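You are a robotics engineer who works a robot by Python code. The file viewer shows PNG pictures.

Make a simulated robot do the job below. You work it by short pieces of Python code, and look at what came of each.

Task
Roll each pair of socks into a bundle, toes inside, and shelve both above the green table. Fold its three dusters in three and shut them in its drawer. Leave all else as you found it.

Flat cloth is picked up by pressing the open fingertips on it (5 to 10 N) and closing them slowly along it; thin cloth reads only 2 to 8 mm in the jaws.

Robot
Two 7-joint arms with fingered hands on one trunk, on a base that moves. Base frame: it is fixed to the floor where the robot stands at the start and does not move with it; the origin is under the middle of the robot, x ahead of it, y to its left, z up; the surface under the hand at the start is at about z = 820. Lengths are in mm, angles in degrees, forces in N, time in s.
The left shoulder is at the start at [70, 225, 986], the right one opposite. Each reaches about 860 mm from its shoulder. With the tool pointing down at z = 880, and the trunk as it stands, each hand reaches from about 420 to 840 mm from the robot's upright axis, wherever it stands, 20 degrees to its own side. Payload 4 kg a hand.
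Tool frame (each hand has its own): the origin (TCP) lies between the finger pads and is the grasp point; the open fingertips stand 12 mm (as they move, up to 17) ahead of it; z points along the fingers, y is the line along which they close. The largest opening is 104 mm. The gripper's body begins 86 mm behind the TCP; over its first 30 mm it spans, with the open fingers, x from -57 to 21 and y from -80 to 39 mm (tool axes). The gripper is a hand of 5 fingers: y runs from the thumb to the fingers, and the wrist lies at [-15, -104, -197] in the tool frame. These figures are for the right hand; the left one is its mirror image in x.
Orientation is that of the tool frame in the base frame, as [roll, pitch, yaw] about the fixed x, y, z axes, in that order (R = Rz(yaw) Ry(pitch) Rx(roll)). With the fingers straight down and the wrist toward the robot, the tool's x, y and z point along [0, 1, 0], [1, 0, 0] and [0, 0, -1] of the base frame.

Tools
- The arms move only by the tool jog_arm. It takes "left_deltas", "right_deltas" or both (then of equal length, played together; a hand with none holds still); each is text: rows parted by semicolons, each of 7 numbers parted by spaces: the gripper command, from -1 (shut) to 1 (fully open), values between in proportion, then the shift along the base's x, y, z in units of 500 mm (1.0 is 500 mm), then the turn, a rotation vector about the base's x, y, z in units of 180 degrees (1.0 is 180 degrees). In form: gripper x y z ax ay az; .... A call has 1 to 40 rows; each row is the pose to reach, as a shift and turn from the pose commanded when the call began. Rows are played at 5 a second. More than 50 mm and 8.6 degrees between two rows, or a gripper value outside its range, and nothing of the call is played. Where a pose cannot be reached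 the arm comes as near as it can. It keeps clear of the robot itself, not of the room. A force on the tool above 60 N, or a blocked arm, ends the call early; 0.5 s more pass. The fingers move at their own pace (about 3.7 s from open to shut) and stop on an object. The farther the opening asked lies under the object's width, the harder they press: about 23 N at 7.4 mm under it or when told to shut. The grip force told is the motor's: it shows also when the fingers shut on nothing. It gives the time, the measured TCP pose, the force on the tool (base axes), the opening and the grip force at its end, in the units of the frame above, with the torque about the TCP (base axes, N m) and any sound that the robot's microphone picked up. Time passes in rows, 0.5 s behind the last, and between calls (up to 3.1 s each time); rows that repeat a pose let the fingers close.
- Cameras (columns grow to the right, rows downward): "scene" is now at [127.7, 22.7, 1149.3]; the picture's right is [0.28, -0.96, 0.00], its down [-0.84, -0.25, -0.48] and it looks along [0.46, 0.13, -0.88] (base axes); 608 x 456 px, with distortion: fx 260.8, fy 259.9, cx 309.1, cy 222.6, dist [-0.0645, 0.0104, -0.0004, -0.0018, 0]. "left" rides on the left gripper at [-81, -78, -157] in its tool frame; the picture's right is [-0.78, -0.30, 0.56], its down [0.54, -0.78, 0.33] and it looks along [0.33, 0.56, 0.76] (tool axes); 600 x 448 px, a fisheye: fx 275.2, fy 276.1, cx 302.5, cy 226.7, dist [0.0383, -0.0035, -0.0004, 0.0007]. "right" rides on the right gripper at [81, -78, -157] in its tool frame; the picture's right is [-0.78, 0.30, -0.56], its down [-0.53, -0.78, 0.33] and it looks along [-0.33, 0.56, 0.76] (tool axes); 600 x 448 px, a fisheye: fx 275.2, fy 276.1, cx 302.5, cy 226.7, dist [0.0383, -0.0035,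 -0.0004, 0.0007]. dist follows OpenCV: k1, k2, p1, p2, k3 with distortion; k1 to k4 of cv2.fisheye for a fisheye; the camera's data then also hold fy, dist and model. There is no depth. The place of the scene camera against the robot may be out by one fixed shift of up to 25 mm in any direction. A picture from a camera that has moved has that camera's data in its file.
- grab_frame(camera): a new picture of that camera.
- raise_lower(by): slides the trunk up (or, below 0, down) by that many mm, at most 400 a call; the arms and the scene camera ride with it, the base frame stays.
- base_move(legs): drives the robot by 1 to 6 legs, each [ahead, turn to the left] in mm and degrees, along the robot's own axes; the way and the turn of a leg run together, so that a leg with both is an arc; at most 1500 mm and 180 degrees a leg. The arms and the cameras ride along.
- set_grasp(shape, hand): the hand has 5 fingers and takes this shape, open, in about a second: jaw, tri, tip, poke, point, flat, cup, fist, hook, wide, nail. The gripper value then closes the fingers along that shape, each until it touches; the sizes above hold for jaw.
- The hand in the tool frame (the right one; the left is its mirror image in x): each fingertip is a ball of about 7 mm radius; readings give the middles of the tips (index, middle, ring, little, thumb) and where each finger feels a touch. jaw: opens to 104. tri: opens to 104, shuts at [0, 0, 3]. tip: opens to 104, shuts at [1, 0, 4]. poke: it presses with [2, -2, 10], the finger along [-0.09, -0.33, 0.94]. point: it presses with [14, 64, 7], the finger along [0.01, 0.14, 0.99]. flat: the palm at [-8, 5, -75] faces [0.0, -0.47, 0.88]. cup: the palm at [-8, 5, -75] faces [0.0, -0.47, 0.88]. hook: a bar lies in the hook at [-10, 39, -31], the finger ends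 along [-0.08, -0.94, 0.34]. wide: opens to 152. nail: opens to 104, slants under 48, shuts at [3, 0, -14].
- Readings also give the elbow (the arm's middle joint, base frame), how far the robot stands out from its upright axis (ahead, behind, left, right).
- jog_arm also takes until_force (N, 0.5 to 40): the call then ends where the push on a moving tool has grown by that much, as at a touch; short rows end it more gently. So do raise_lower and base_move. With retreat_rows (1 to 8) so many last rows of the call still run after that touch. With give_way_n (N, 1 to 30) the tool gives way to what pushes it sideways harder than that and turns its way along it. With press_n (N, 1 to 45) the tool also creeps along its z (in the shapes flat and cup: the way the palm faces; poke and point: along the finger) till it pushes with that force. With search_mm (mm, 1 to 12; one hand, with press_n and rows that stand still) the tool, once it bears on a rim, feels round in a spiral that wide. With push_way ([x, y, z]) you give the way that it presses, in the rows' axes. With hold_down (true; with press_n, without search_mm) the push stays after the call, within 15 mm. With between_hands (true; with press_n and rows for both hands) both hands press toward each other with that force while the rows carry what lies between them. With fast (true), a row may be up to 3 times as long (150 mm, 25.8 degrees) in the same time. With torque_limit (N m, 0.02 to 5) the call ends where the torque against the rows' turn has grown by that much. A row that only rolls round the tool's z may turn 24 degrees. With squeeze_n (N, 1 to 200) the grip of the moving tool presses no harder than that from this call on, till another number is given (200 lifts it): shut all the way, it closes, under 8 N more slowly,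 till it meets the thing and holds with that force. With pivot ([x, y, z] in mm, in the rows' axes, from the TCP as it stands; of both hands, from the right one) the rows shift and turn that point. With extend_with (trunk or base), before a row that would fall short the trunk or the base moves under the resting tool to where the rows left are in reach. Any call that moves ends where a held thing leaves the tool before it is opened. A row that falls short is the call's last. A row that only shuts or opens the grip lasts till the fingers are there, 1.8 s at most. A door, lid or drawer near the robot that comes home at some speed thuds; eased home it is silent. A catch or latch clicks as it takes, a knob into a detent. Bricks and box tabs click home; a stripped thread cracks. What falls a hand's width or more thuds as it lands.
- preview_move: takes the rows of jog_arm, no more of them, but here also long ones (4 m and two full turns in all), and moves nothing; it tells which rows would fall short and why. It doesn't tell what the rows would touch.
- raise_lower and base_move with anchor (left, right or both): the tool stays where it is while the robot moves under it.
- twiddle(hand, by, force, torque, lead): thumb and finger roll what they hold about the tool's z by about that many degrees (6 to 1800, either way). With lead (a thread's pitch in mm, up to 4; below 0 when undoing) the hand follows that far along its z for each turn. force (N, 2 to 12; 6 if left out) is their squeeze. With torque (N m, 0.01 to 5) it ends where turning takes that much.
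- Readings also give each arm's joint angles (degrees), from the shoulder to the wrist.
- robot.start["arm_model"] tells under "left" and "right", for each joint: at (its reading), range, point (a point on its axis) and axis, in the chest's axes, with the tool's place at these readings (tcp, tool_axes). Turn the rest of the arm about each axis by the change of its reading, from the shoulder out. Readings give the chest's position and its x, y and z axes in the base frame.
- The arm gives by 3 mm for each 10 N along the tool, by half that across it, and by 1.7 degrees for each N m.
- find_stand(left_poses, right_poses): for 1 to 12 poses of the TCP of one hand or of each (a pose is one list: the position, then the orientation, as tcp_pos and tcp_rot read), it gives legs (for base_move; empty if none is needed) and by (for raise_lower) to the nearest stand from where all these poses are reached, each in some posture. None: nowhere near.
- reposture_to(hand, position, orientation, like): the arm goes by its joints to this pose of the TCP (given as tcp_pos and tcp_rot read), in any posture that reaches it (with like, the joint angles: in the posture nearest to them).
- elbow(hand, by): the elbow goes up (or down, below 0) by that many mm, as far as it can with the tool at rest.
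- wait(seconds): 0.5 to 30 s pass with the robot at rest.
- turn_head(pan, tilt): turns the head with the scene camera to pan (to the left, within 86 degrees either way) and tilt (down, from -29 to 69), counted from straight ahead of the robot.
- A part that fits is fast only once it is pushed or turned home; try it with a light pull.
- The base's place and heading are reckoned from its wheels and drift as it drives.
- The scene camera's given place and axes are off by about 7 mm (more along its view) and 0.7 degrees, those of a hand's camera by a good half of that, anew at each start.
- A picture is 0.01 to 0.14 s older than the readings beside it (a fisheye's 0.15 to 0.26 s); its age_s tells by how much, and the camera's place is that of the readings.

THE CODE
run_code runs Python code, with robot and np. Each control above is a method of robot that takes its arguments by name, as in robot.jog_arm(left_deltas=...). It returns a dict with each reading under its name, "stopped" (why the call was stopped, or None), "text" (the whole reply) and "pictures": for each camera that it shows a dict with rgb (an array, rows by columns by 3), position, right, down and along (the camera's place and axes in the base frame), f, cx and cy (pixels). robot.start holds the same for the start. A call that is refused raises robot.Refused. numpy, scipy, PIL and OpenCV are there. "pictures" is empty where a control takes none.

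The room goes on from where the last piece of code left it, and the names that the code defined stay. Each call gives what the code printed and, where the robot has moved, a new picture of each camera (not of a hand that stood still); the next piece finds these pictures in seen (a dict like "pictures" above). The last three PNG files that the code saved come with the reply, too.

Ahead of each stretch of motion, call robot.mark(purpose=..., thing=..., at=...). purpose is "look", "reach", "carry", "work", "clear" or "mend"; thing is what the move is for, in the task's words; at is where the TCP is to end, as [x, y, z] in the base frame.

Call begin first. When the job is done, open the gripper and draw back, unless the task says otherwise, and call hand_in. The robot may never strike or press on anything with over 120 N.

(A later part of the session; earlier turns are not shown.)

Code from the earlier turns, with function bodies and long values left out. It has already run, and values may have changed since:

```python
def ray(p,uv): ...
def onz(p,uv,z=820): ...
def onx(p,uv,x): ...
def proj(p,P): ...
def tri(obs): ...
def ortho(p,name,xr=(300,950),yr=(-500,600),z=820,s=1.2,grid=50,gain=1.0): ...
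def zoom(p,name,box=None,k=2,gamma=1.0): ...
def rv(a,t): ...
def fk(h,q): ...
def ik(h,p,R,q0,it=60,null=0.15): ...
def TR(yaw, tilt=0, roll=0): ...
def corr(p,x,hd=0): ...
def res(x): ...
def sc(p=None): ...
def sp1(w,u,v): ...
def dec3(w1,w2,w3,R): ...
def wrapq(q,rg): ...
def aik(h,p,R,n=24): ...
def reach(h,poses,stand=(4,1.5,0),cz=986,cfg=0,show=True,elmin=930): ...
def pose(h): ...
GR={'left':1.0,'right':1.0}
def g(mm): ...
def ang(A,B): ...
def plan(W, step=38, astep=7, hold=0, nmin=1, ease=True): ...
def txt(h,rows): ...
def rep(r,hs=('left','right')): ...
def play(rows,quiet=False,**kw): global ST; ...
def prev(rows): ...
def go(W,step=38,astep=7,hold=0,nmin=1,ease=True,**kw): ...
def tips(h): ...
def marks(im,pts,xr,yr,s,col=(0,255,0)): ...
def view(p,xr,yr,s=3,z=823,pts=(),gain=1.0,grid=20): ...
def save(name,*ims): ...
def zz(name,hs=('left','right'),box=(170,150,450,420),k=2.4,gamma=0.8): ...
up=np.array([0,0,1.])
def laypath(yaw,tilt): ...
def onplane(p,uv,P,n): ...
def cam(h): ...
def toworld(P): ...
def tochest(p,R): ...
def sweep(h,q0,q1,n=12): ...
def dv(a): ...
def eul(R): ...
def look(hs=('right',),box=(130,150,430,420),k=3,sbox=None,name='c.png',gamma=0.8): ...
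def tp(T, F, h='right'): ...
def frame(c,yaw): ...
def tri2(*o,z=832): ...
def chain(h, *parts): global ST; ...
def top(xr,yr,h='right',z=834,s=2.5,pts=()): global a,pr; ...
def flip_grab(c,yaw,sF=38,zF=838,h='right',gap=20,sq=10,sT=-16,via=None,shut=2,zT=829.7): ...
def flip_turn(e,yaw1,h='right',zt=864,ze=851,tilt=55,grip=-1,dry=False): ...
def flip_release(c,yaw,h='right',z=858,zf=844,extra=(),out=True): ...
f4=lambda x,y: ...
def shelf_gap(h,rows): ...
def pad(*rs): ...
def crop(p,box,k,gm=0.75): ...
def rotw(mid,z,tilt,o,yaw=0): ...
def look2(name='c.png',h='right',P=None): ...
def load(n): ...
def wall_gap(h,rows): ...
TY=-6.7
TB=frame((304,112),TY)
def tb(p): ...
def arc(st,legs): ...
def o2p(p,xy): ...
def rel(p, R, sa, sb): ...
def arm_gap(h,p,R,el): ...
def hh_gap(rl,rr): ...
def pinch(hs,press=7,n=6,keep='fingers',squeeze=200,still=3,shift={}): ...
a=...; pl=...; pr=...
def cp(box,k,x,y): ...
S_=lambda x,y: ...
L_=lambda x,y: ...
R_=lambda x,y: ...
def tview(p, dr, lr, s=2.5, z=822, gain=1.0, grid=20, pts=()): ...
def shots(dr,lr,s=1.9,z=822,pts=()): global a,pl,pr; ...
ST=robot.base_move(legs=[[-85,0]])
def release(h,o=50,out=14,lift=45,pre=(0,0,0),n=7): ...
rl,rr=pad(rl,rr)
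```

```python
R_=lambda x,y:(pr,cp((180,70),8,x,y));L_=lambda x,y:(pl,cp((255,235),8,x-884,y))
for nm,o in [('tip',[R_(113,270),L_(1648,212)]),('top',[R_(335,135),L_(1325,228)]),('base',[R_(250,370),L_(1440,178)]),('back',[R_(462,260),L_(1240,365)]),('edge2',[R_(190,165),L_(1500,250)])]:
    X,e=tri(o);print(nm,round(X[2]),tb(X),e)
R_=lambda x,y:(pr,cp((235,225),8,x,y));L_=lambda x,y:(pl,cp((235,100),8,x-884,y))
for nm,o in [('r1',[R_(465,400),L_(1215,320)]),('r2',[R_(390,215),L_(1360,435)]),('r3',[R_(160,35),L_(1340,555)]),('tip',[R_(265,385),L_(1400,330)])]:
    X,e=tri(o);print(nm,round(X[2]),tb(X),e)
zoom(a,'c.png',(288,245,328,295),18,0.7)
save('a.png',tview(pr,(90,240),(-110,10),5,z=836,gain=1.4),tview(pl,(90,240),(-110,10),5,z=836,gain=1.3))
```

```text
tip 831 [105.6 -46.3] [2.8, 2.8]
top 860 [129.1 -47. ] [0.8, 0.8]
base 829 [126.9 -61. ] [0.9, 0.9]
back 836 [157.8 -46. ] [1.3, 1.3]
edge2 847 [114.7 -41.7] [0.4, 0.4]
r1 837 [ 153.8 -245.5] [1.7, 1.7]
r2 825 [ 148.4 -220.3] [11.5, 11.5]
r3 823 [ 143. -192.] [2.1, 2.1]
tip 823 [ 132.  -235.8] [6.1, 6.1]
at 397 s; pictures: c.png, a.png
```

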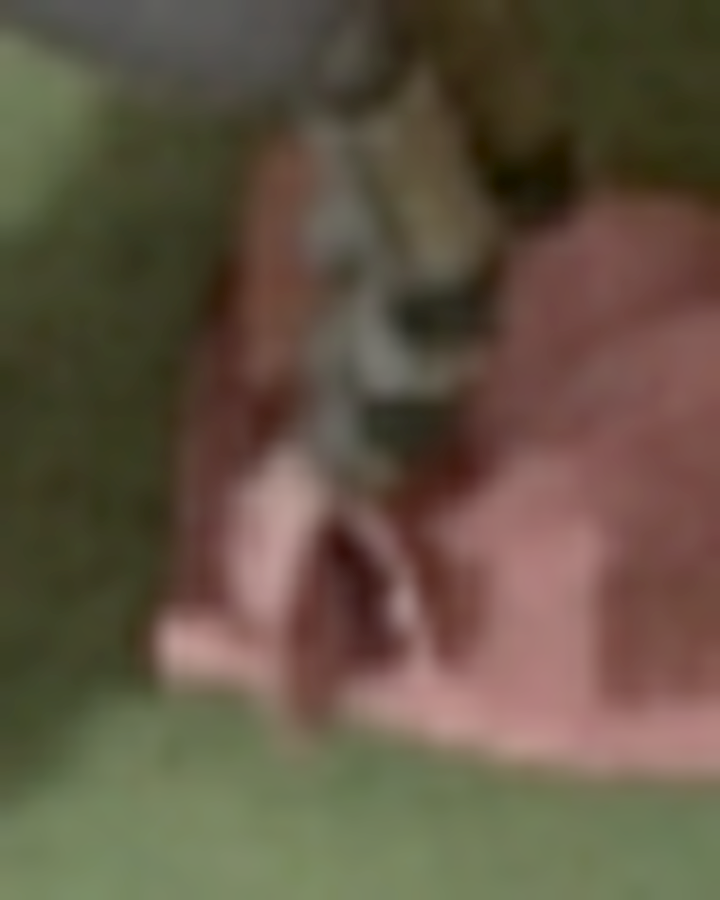

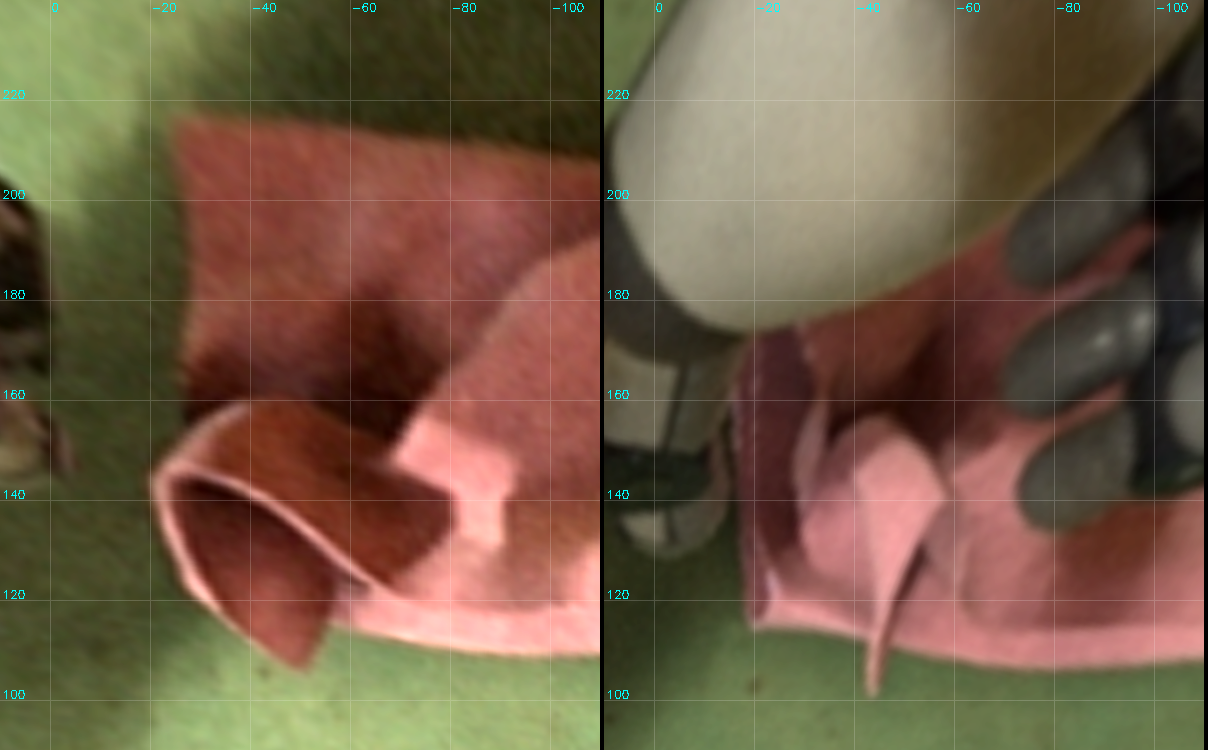

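```python
robot.mark(purpose='mend',thing='pink duster',at=list(TB(150,838,-228).round()))
c=TB(150,835,-228);d=dv(TY+24)
pp=tp(c-d*22-up*0.3,c+d*22+up*0.3)
rr=chain('right',([(pp[0]+up*22,pp[1],pp[2]),pp],dict(step=16,astep=6)),([(None,None,-1)],dict(nmin=5,ease=False,hold=2)))
r=play({'right':rr},squeeze_n=8)
print(tips('right').round(1))
pl=cam('left');pr=cam('right')
save('b.png',crop(pl,(215,90,345,230),6),crop(pr,(220,210,370,360),5.6))
```

```text
t 400.3 stopped: stopped in row 10 (right hand): the held thing left the tool; the commanded pose is now the measured one
  right [426.7, -131.6, 838.2] [179.2, -0.2, 107.6] F [-0.6, -0.5, 1.8] open 16.7 gf 2.2 q [ 57.  41. -74.  98.  42. -55.  38.]
  > left_mean force: [-0.76, 0.47, 1.33]
  > right_mean force: [-0.59, -0.49, 1.72]
  > right joints allow a turn about the tool's z of: [160.0, -140.0]
  > stopped in row 10 (right hand): the held thing left the tool; the commanded pose is now the measured one
[[ 436.9 -122.5  835.6]
 [ 443.5 -137.7  835.2]
 [ 447.4 -152.7  838.7]
 [ 454.9 -168.1  852.2]
 [ 416.3 -134.1  835.7]]
at 401 s; pictures: scene, right, b.png
```

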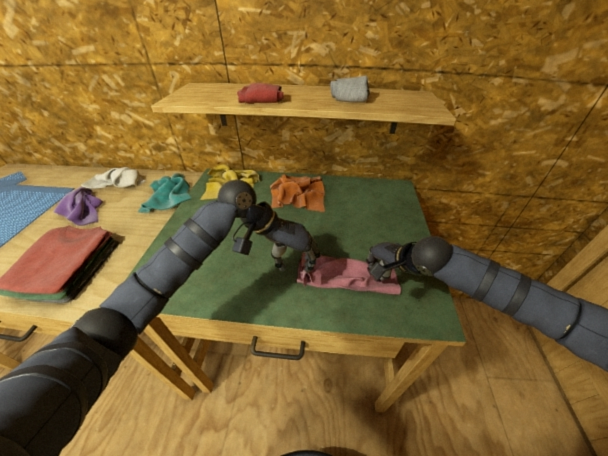

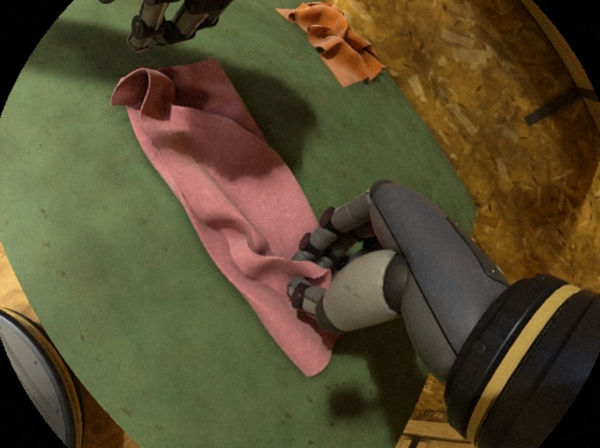

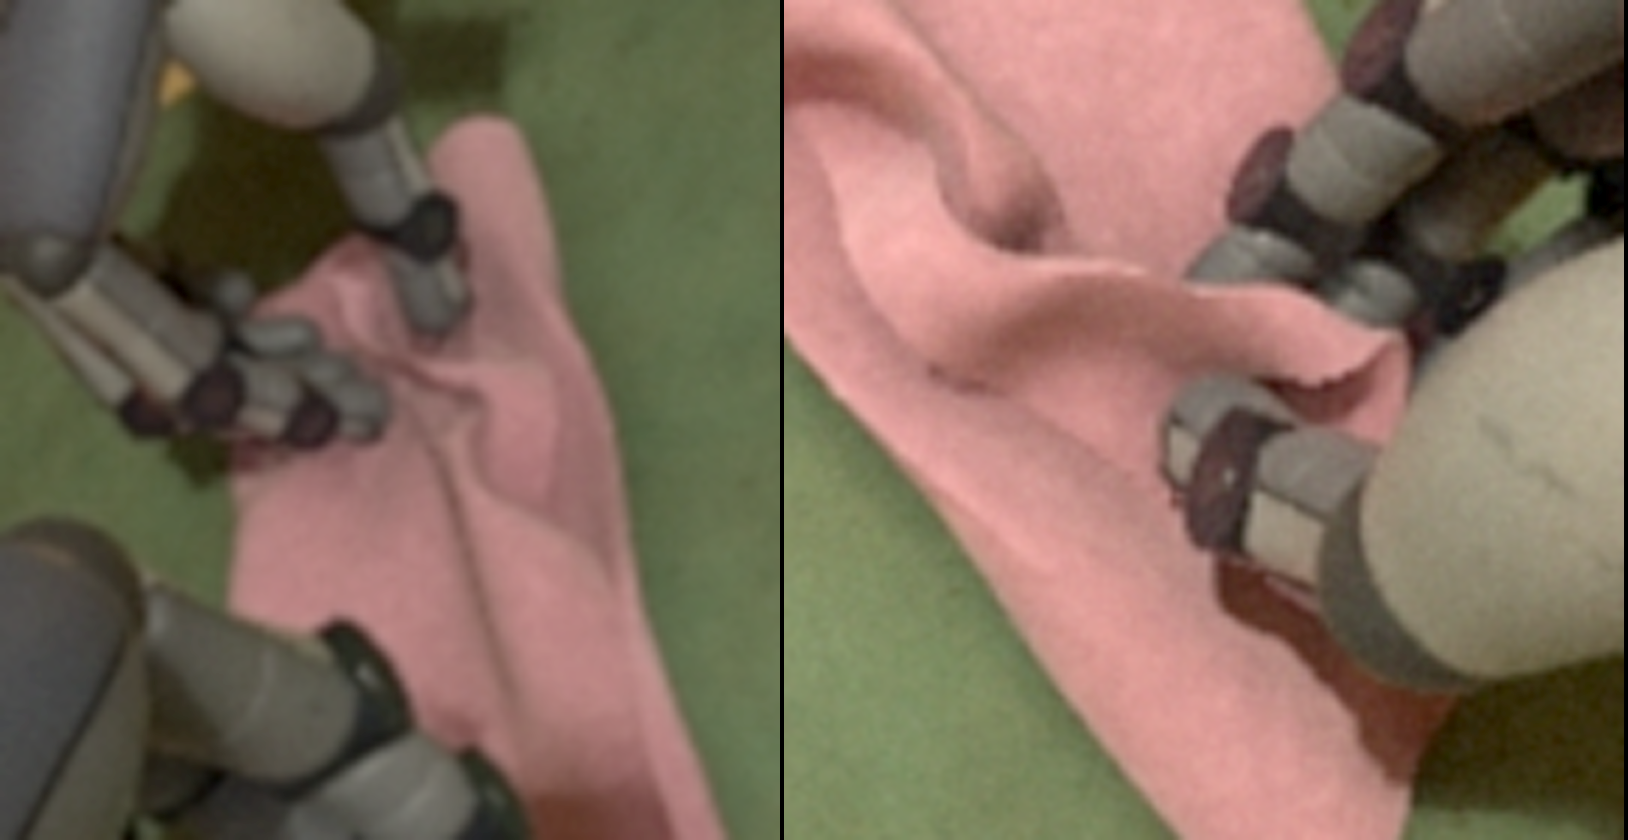

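```python
p,R=pose('right')
r=play({'right':[(p-up*1,R,-1)]*4},squeeze_n=14)
print(tips('right').round(1))
pl=cam('left');pr=cam('right')
save('b.png',crop(pl,(215,90,345,230),6),crop(pr,(220,210,370,360),5.6))
```

```text
t 402.0 stopped: None
  right [426.8, -131.6, 837.0] [179.2, -0.2, 107.6] F [0.2, -0.3, 0.9] open 7.2 gf 14.3 q [ 57.  40. -74.  97.  42. -55.  38.]
  > left_mean force: [-0.75, 0.47, 1.32]
  > right_mean force: [0.15, -0.3, 0.98]
  > right joints allow a turn about the tool's z of: [160.0, -140.0]
[[ 433.9 -123.2  834.2]
 [ 438.  -139.1  835.1]
 [ 440.  -156.5  837.1]
 [ 447.9 -170.3  848.6]
 [ 422.7 -132.2  837.1]]
at 402 s; pictures: scene, right, b.png
```

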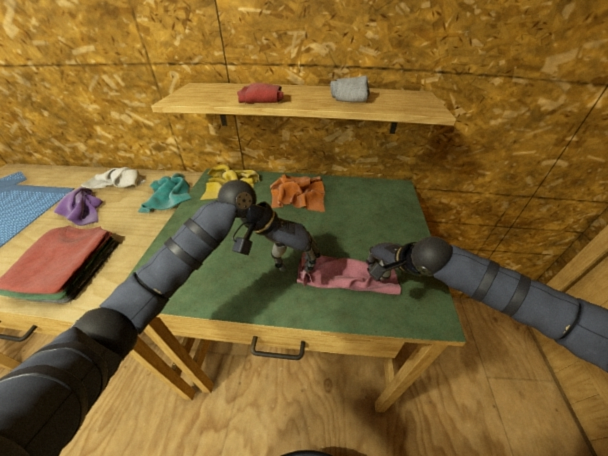

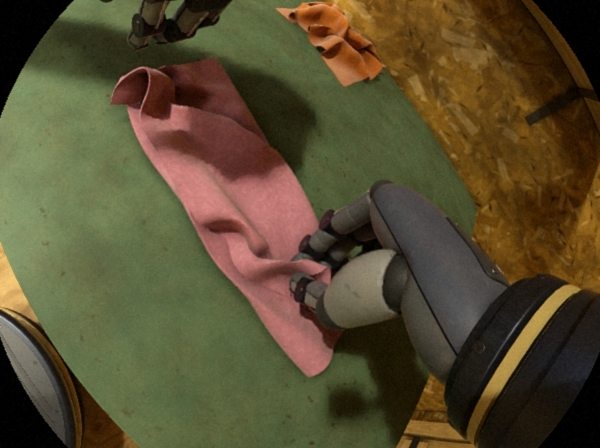

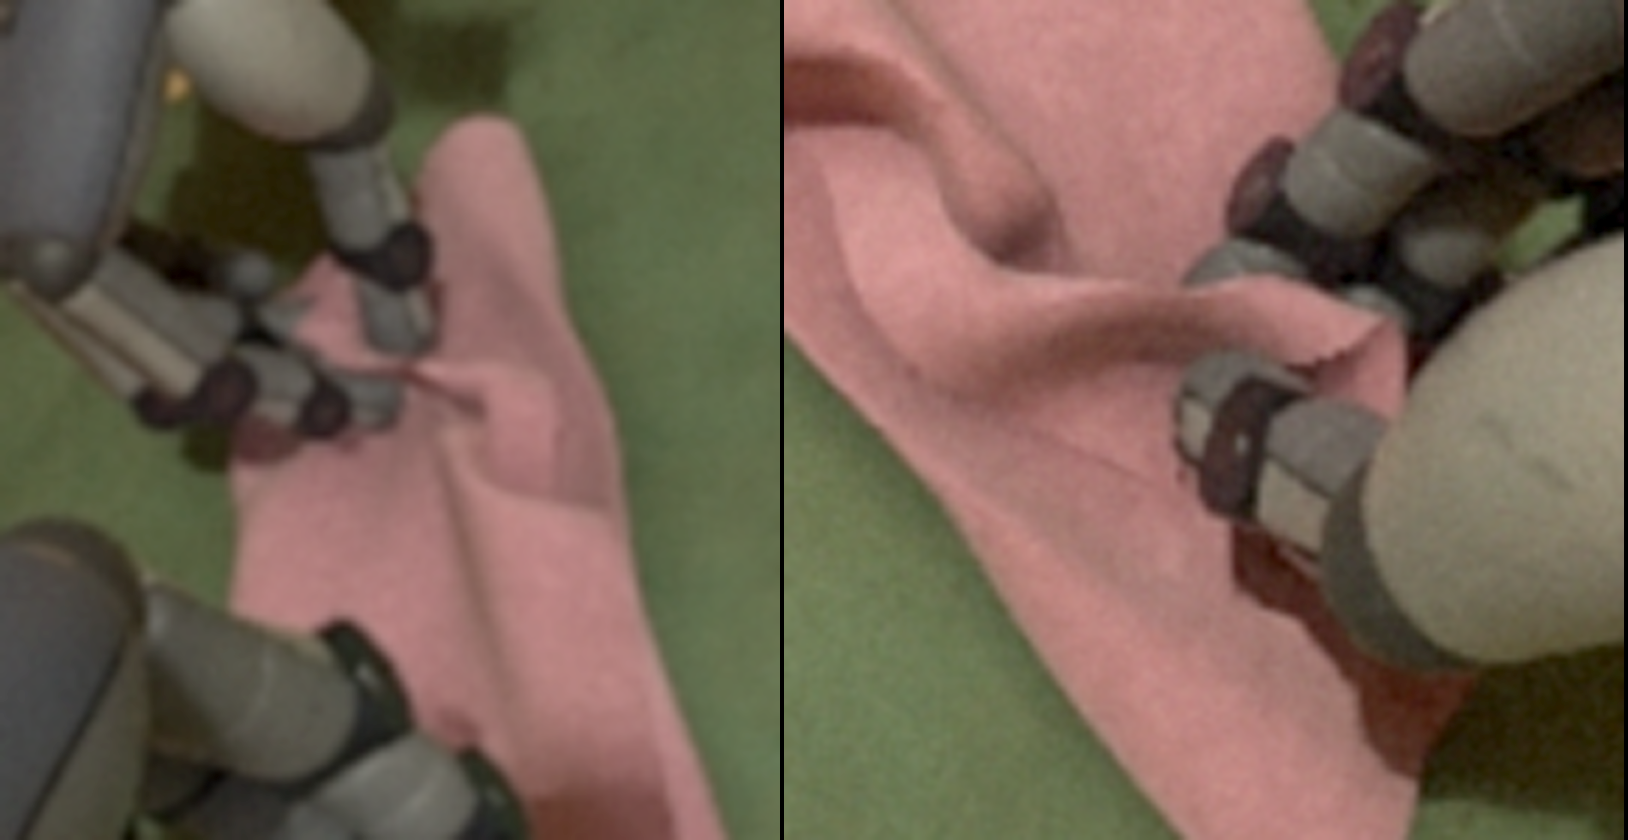

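```python
GR['right']=-1
robot.mark(purpose='mend',thing='pink duster',at=list(TB(151,838,-255).round()))
r=go({'right':[(TB(150,847,-238),TR(TY+32,-1),-1),(TB(150,845,-257),TR(TY+42,-1),-1),(TB(151,838,-255),TR(TY+44,-1),-1)]},step=9,astep=4,hold=1)
shots((70,250),(-310,10))
```

```text
t 403.8 stopped: None
  right [424.1, -159.0, 838.2] [179.0, 0.2, 127.1] F [0.0, -0.7, 0.9] open 7.2 gf 14.9 q [ 60.  45. -76.  92.  66. -45.   3.]
  > right joints allow a turn about the tool's z of: [180.0, -150.0]
at 404 s; pictures: scene, right, a.png, b.png, c.png
```

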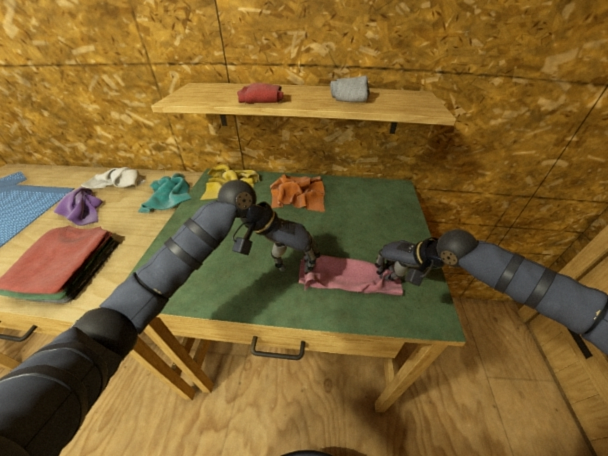

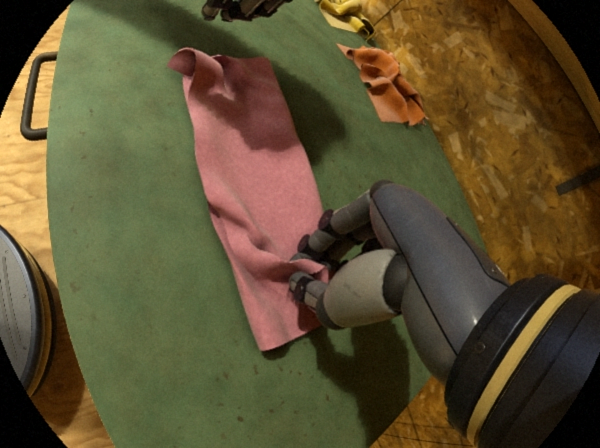

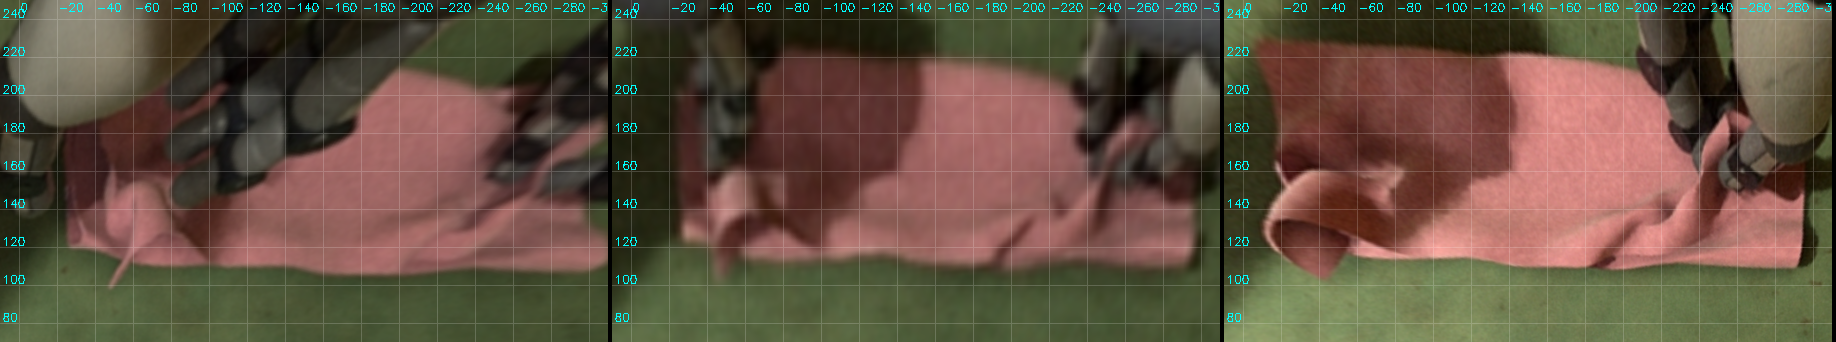

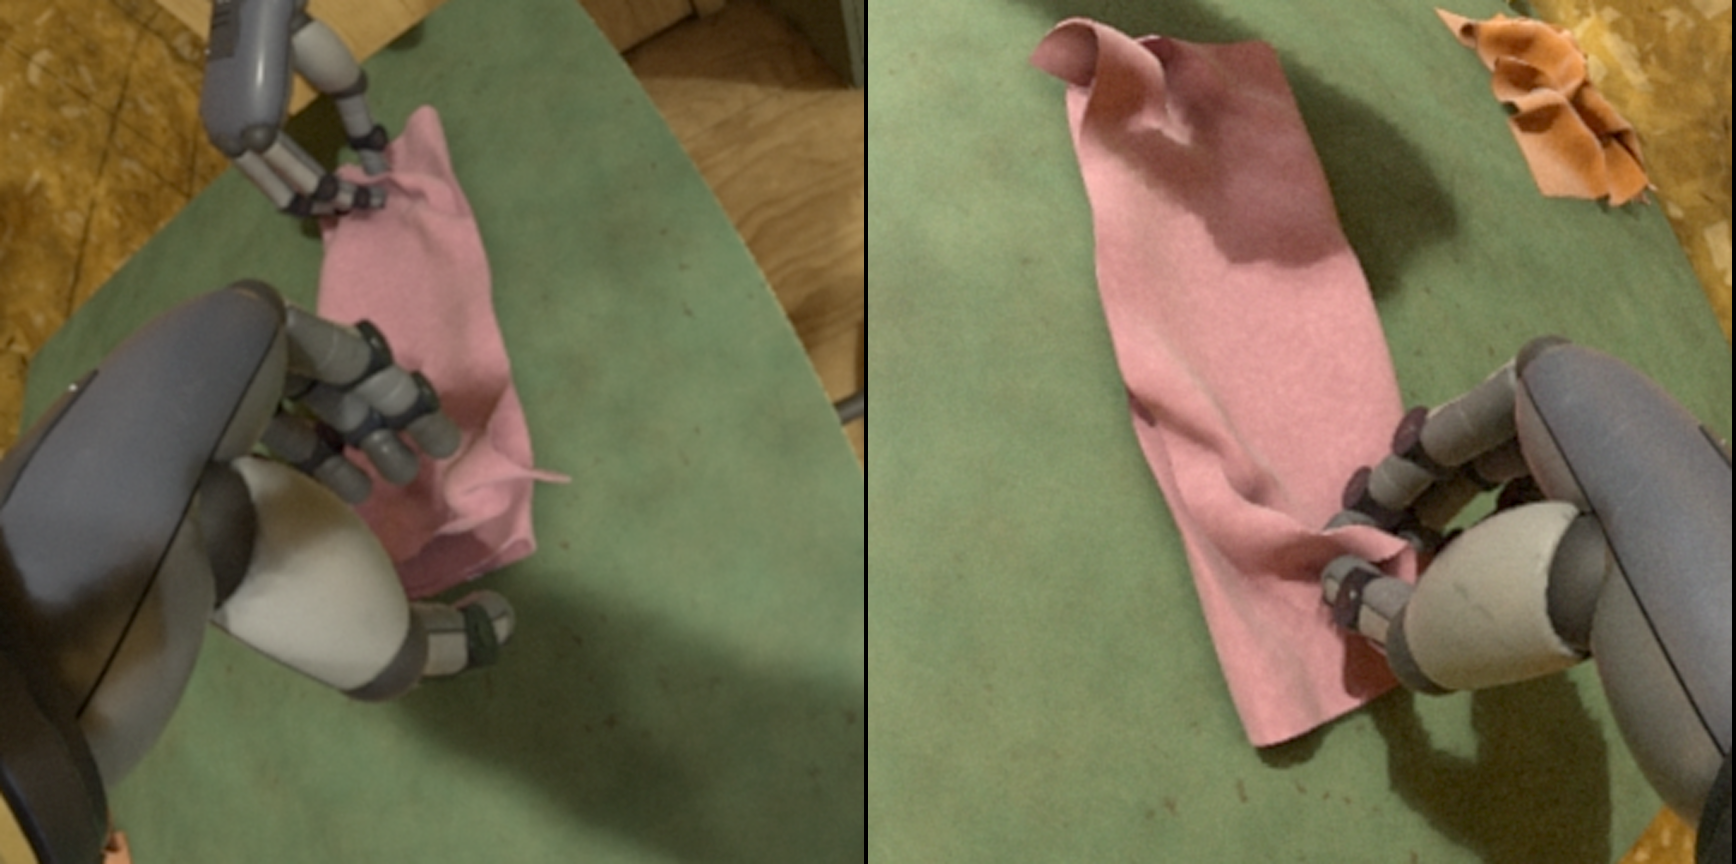

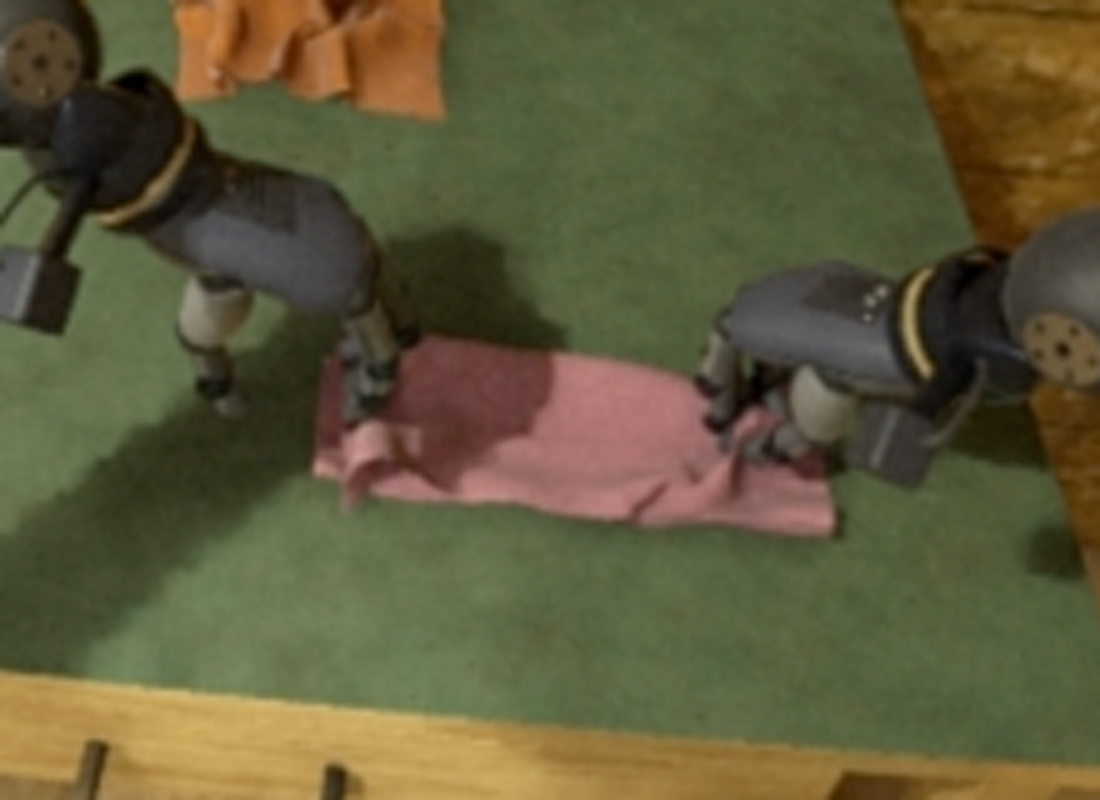

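```python
def spread(hs,o=44,press=3.5,n=7,keep='fingers',still=3,**kw):
    rows={}
    for h in hs:
        p,R=pose(h);d=-R[:,1].copy();d[2]=0;d/=np.linalg.norm(d);o0=ST[h+'_opening'];oo=o[h] if isinstance(o,dict) else o
        s={'fingers':1,'thumb':-1,'mid':0}[keep]*(oo-o0)/2
        rows[h]=[(p,R,GR[h])]*still+[(p+d*s*(i+1)/n,R,g(o0+(oo-o0)*(i+1)/n)) for i in range(n)]
        rows[h]+=[rows[h][-1]]
    return play(rows,press_n=press,**kw)
robot.mark(purpose='mend',thing='pink duster',at=list(TB(136,835,-269).round()))
r=spread(('right',),o=46,press=4,hold_down=True)
print(tips('right').round(1))
shots((70,250),(-310,10))
```

```text
t 406.3 stopped: None
  right [408.6, -171.3, 838.2] [179.0, 0.2, 127.0] F [1.0, 1.4, 0.9] open 44.1 gf 0.1 q [ 58.  48. -76.  96.  66. -44.   4.]
  > right_still pressing with: 4
  > right joints allow a turn about the tool's z of: [170.0, -160.0]
[[ 428.9 -148.4  835.1]
 [ 439.2 -162.1  834.7]
 [ 448.9 -174.9  838.6]
 [ 459.5 -185.6  850.5]
 [ 384.5 -189.1  834.9]]
at 406 s; pictures: scene, right, a.png, b.png, c.png
```

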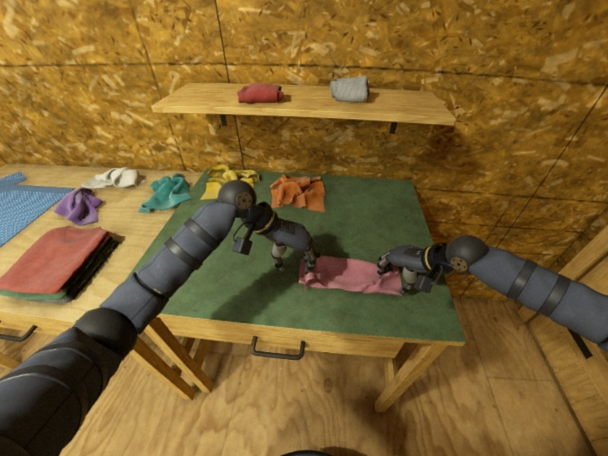

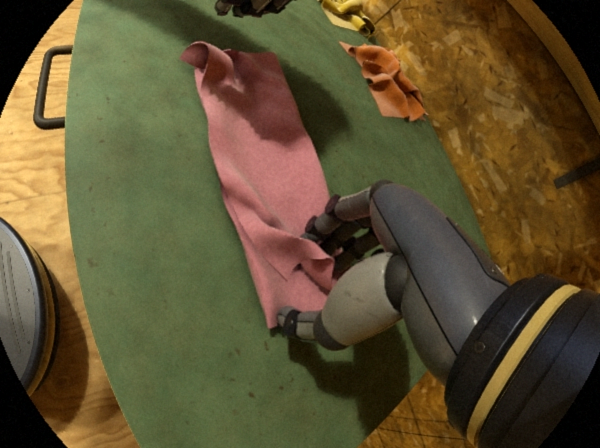

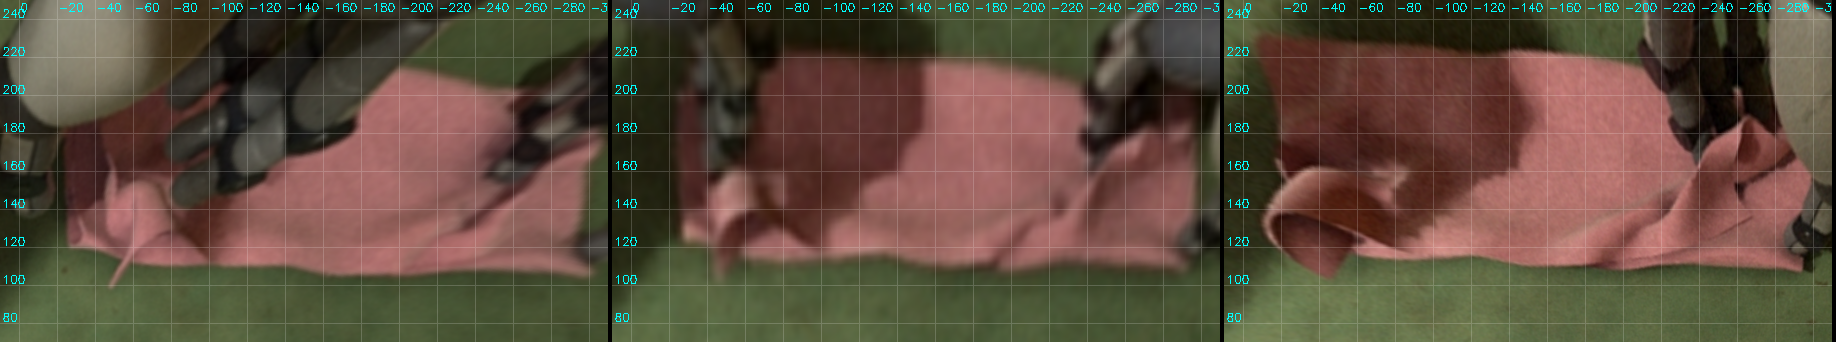

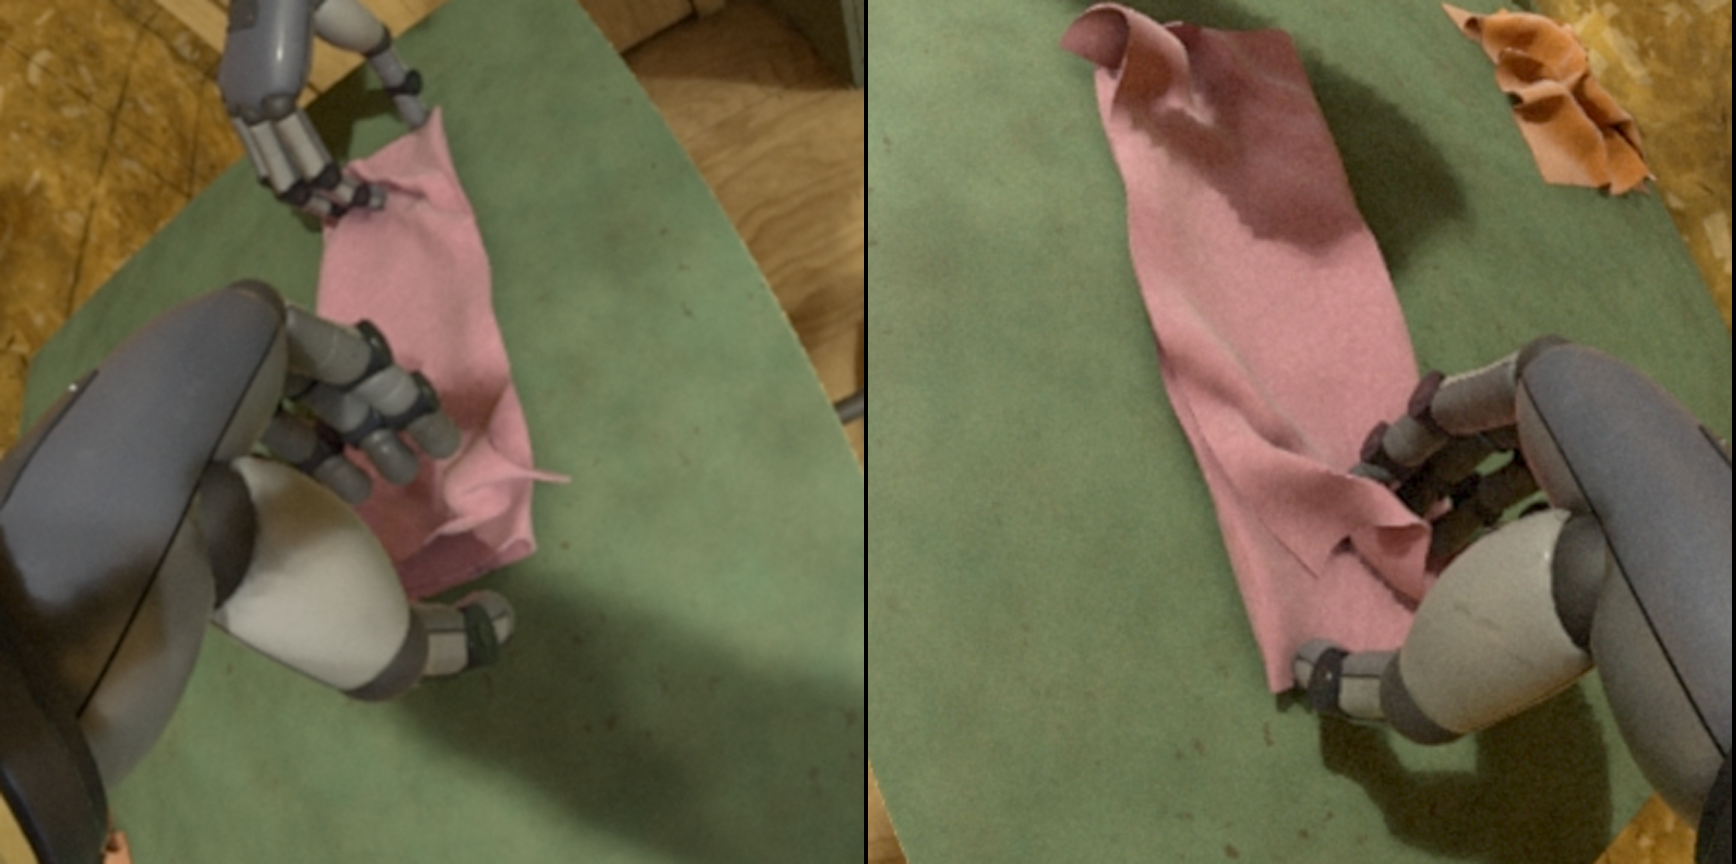

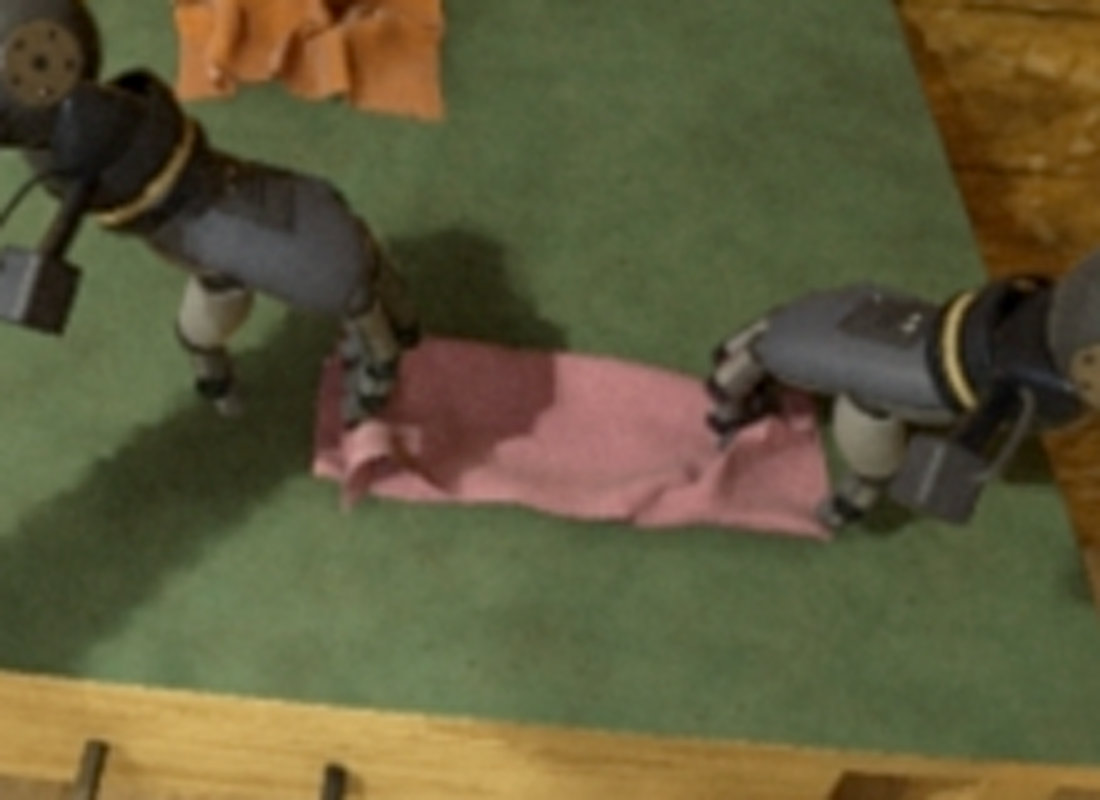

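```python
robot.mark(purpose='mend',thing='pink duster',at=list(TB(132,835,-254).round()))
pp=tp(TB(134,832.5,-253),TB(156,834,-231))
p,R=pose('right')
rr=chain('right',([(p+up*9,R,g(40)),(pp[0]+up*10,pp[1],pp[2]),(pp[0]+up*5,pp[1],pp[2]),pp],dict(step=7,nmin=8)))
r=play({'right':rr},quiet=True)
r=play({'right':[pose('right')+(GR['right'],)]*3},press_n=4.5)
print(tips('right').round(1))
pl=cam('left');pr=cam('right')
save('b.png',crop(pl,(215,90,345,230),6),crop(pr,(220,210,370,360),5.6))
```

```text
t 407.4 stopped: stopped in row 4 (right hand): the held thing left the tool; the commanded pose is now the measured one
  right [412.1, -162.2, 847.0] [178.3, 0.1, 127.6] F [-0.7, -1.1, 0.1] open 30.4 gf 0.0 q [ 59.  48. -75.  96.  66. -45.   4.]
  > right joints allow a turn about the tool's z of: [170.0, -160.0]
  > stopped in row 4 (right hand): the held thing left the tool; the commanded pose is now the measured one
t 409.3 stopped: None
  right [412.1, -162.4, 842.0] [178.3, 0.1, 127.6] F [-0.6, -0.3, 1.7] open 14.8 gf 0.0 q [ 59.  48. -75.  95.  66. -44.   4.]
  > left_mean force: [-0.79, 0.45, 1.28]
  > right_mean force: [-0.39, -0.65, 1.09]
  > right joints allow a turn about the tool's z of: [170.0, -160.0]
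[[ 420.1 -147.9  838.1]
 [ 429.4 -161.8  838.3]
 [ 438.3 -176.6  841.8]
 [ 449.6 -188.1  855. ]
 [ 402.2 -169.8  839.2]]
at 410 s; pictures: scene, right, b.png
```

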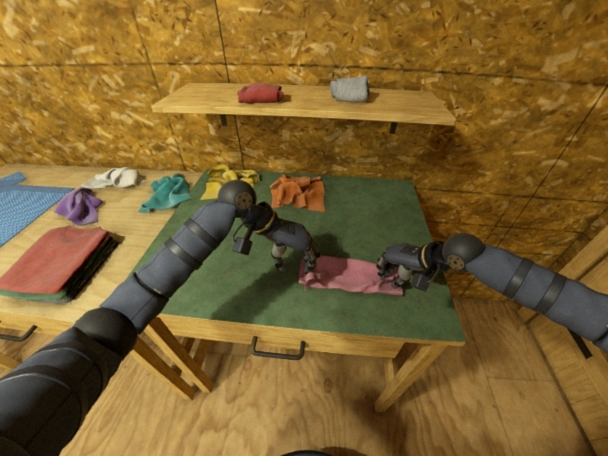

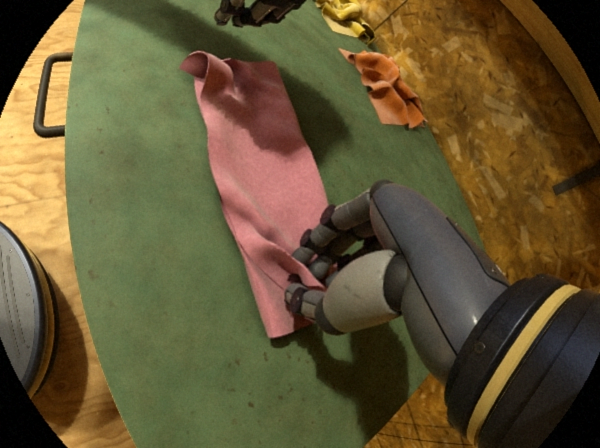

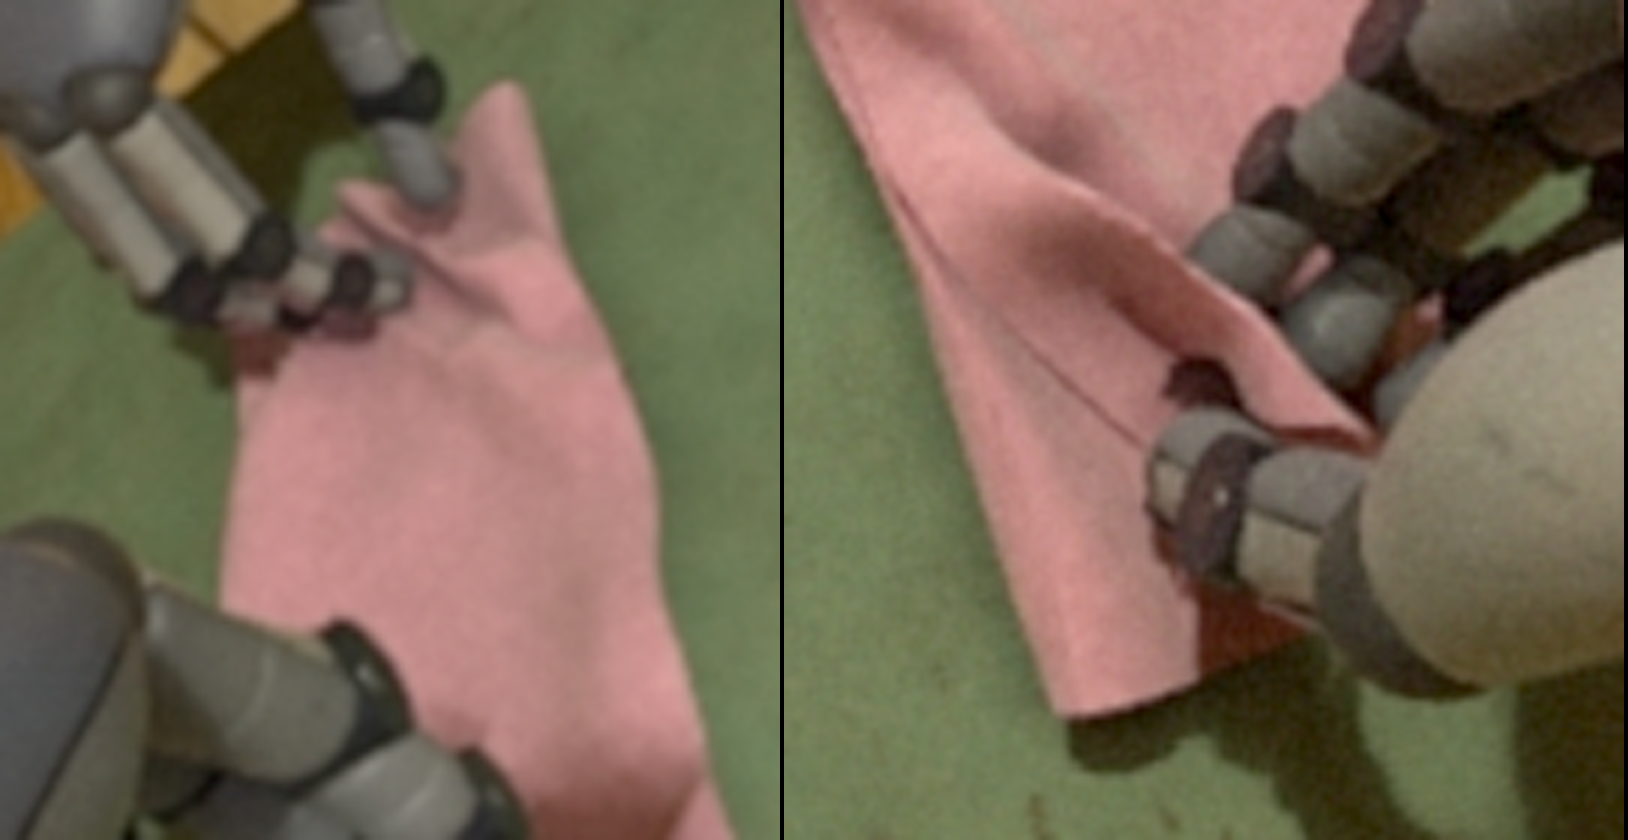

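```python
print([tb(t) for t in tips('right')])
v1=tview(pr,(90,220),(-310,-190),5,z=828,gain=1.15,pts=tips('right'))
pp=tp(TB(133,833,-255),TB(155,834.3,-234.5));gg=GR['right']
r=play({'right':[((pose('right')[0]+pp[0])/2+up*5,pp[1],gg),(pp[0]+up*4,pp[1],gg),(pp[0]+up*1,pp[1],gg),(pp[0],pp[1],gg)]},quiet=True)
if not r['stopped']:
    r=spread(('right',),o=46,press=4.5,still=4,n=7)
print(tips('right').round(1))
shots((70,250),(-310,10));save('c.png',v1,tview(pr,(90,220),(-310,-190),5,z=828,gain=1.15,pts=tips('right')))
```

```text
[array([ 145.7, -244.6]), array([ 156.5, -257.3]), array([ 167. , -270.9]), array([ 179.6, -281.1]), array([ 130.4, -268.4])]
t 413.8 stopped: None
  right [406.3, -156.1, 834.4] [177.8, 0.0, 126.1] F [-0.8, 1.0, 4.6] open 46.4 gf 7.2 q [ 57.  48. -75.  97.  62. -44.   8.]
  > right joints allow a turn about the tool's z of: [170.0, -160.0]
[[ 425.9 -134.2  831.8]
 [ 436.2 -148.3  831.8]
 [ 443.2 -162.9  834.4]
 [ 453.9 -174.9  848.1]
 [ 379.2 -175.6  830. ]]
at 415 s; pictures: scene, right, a.png, b.png, c.png
```

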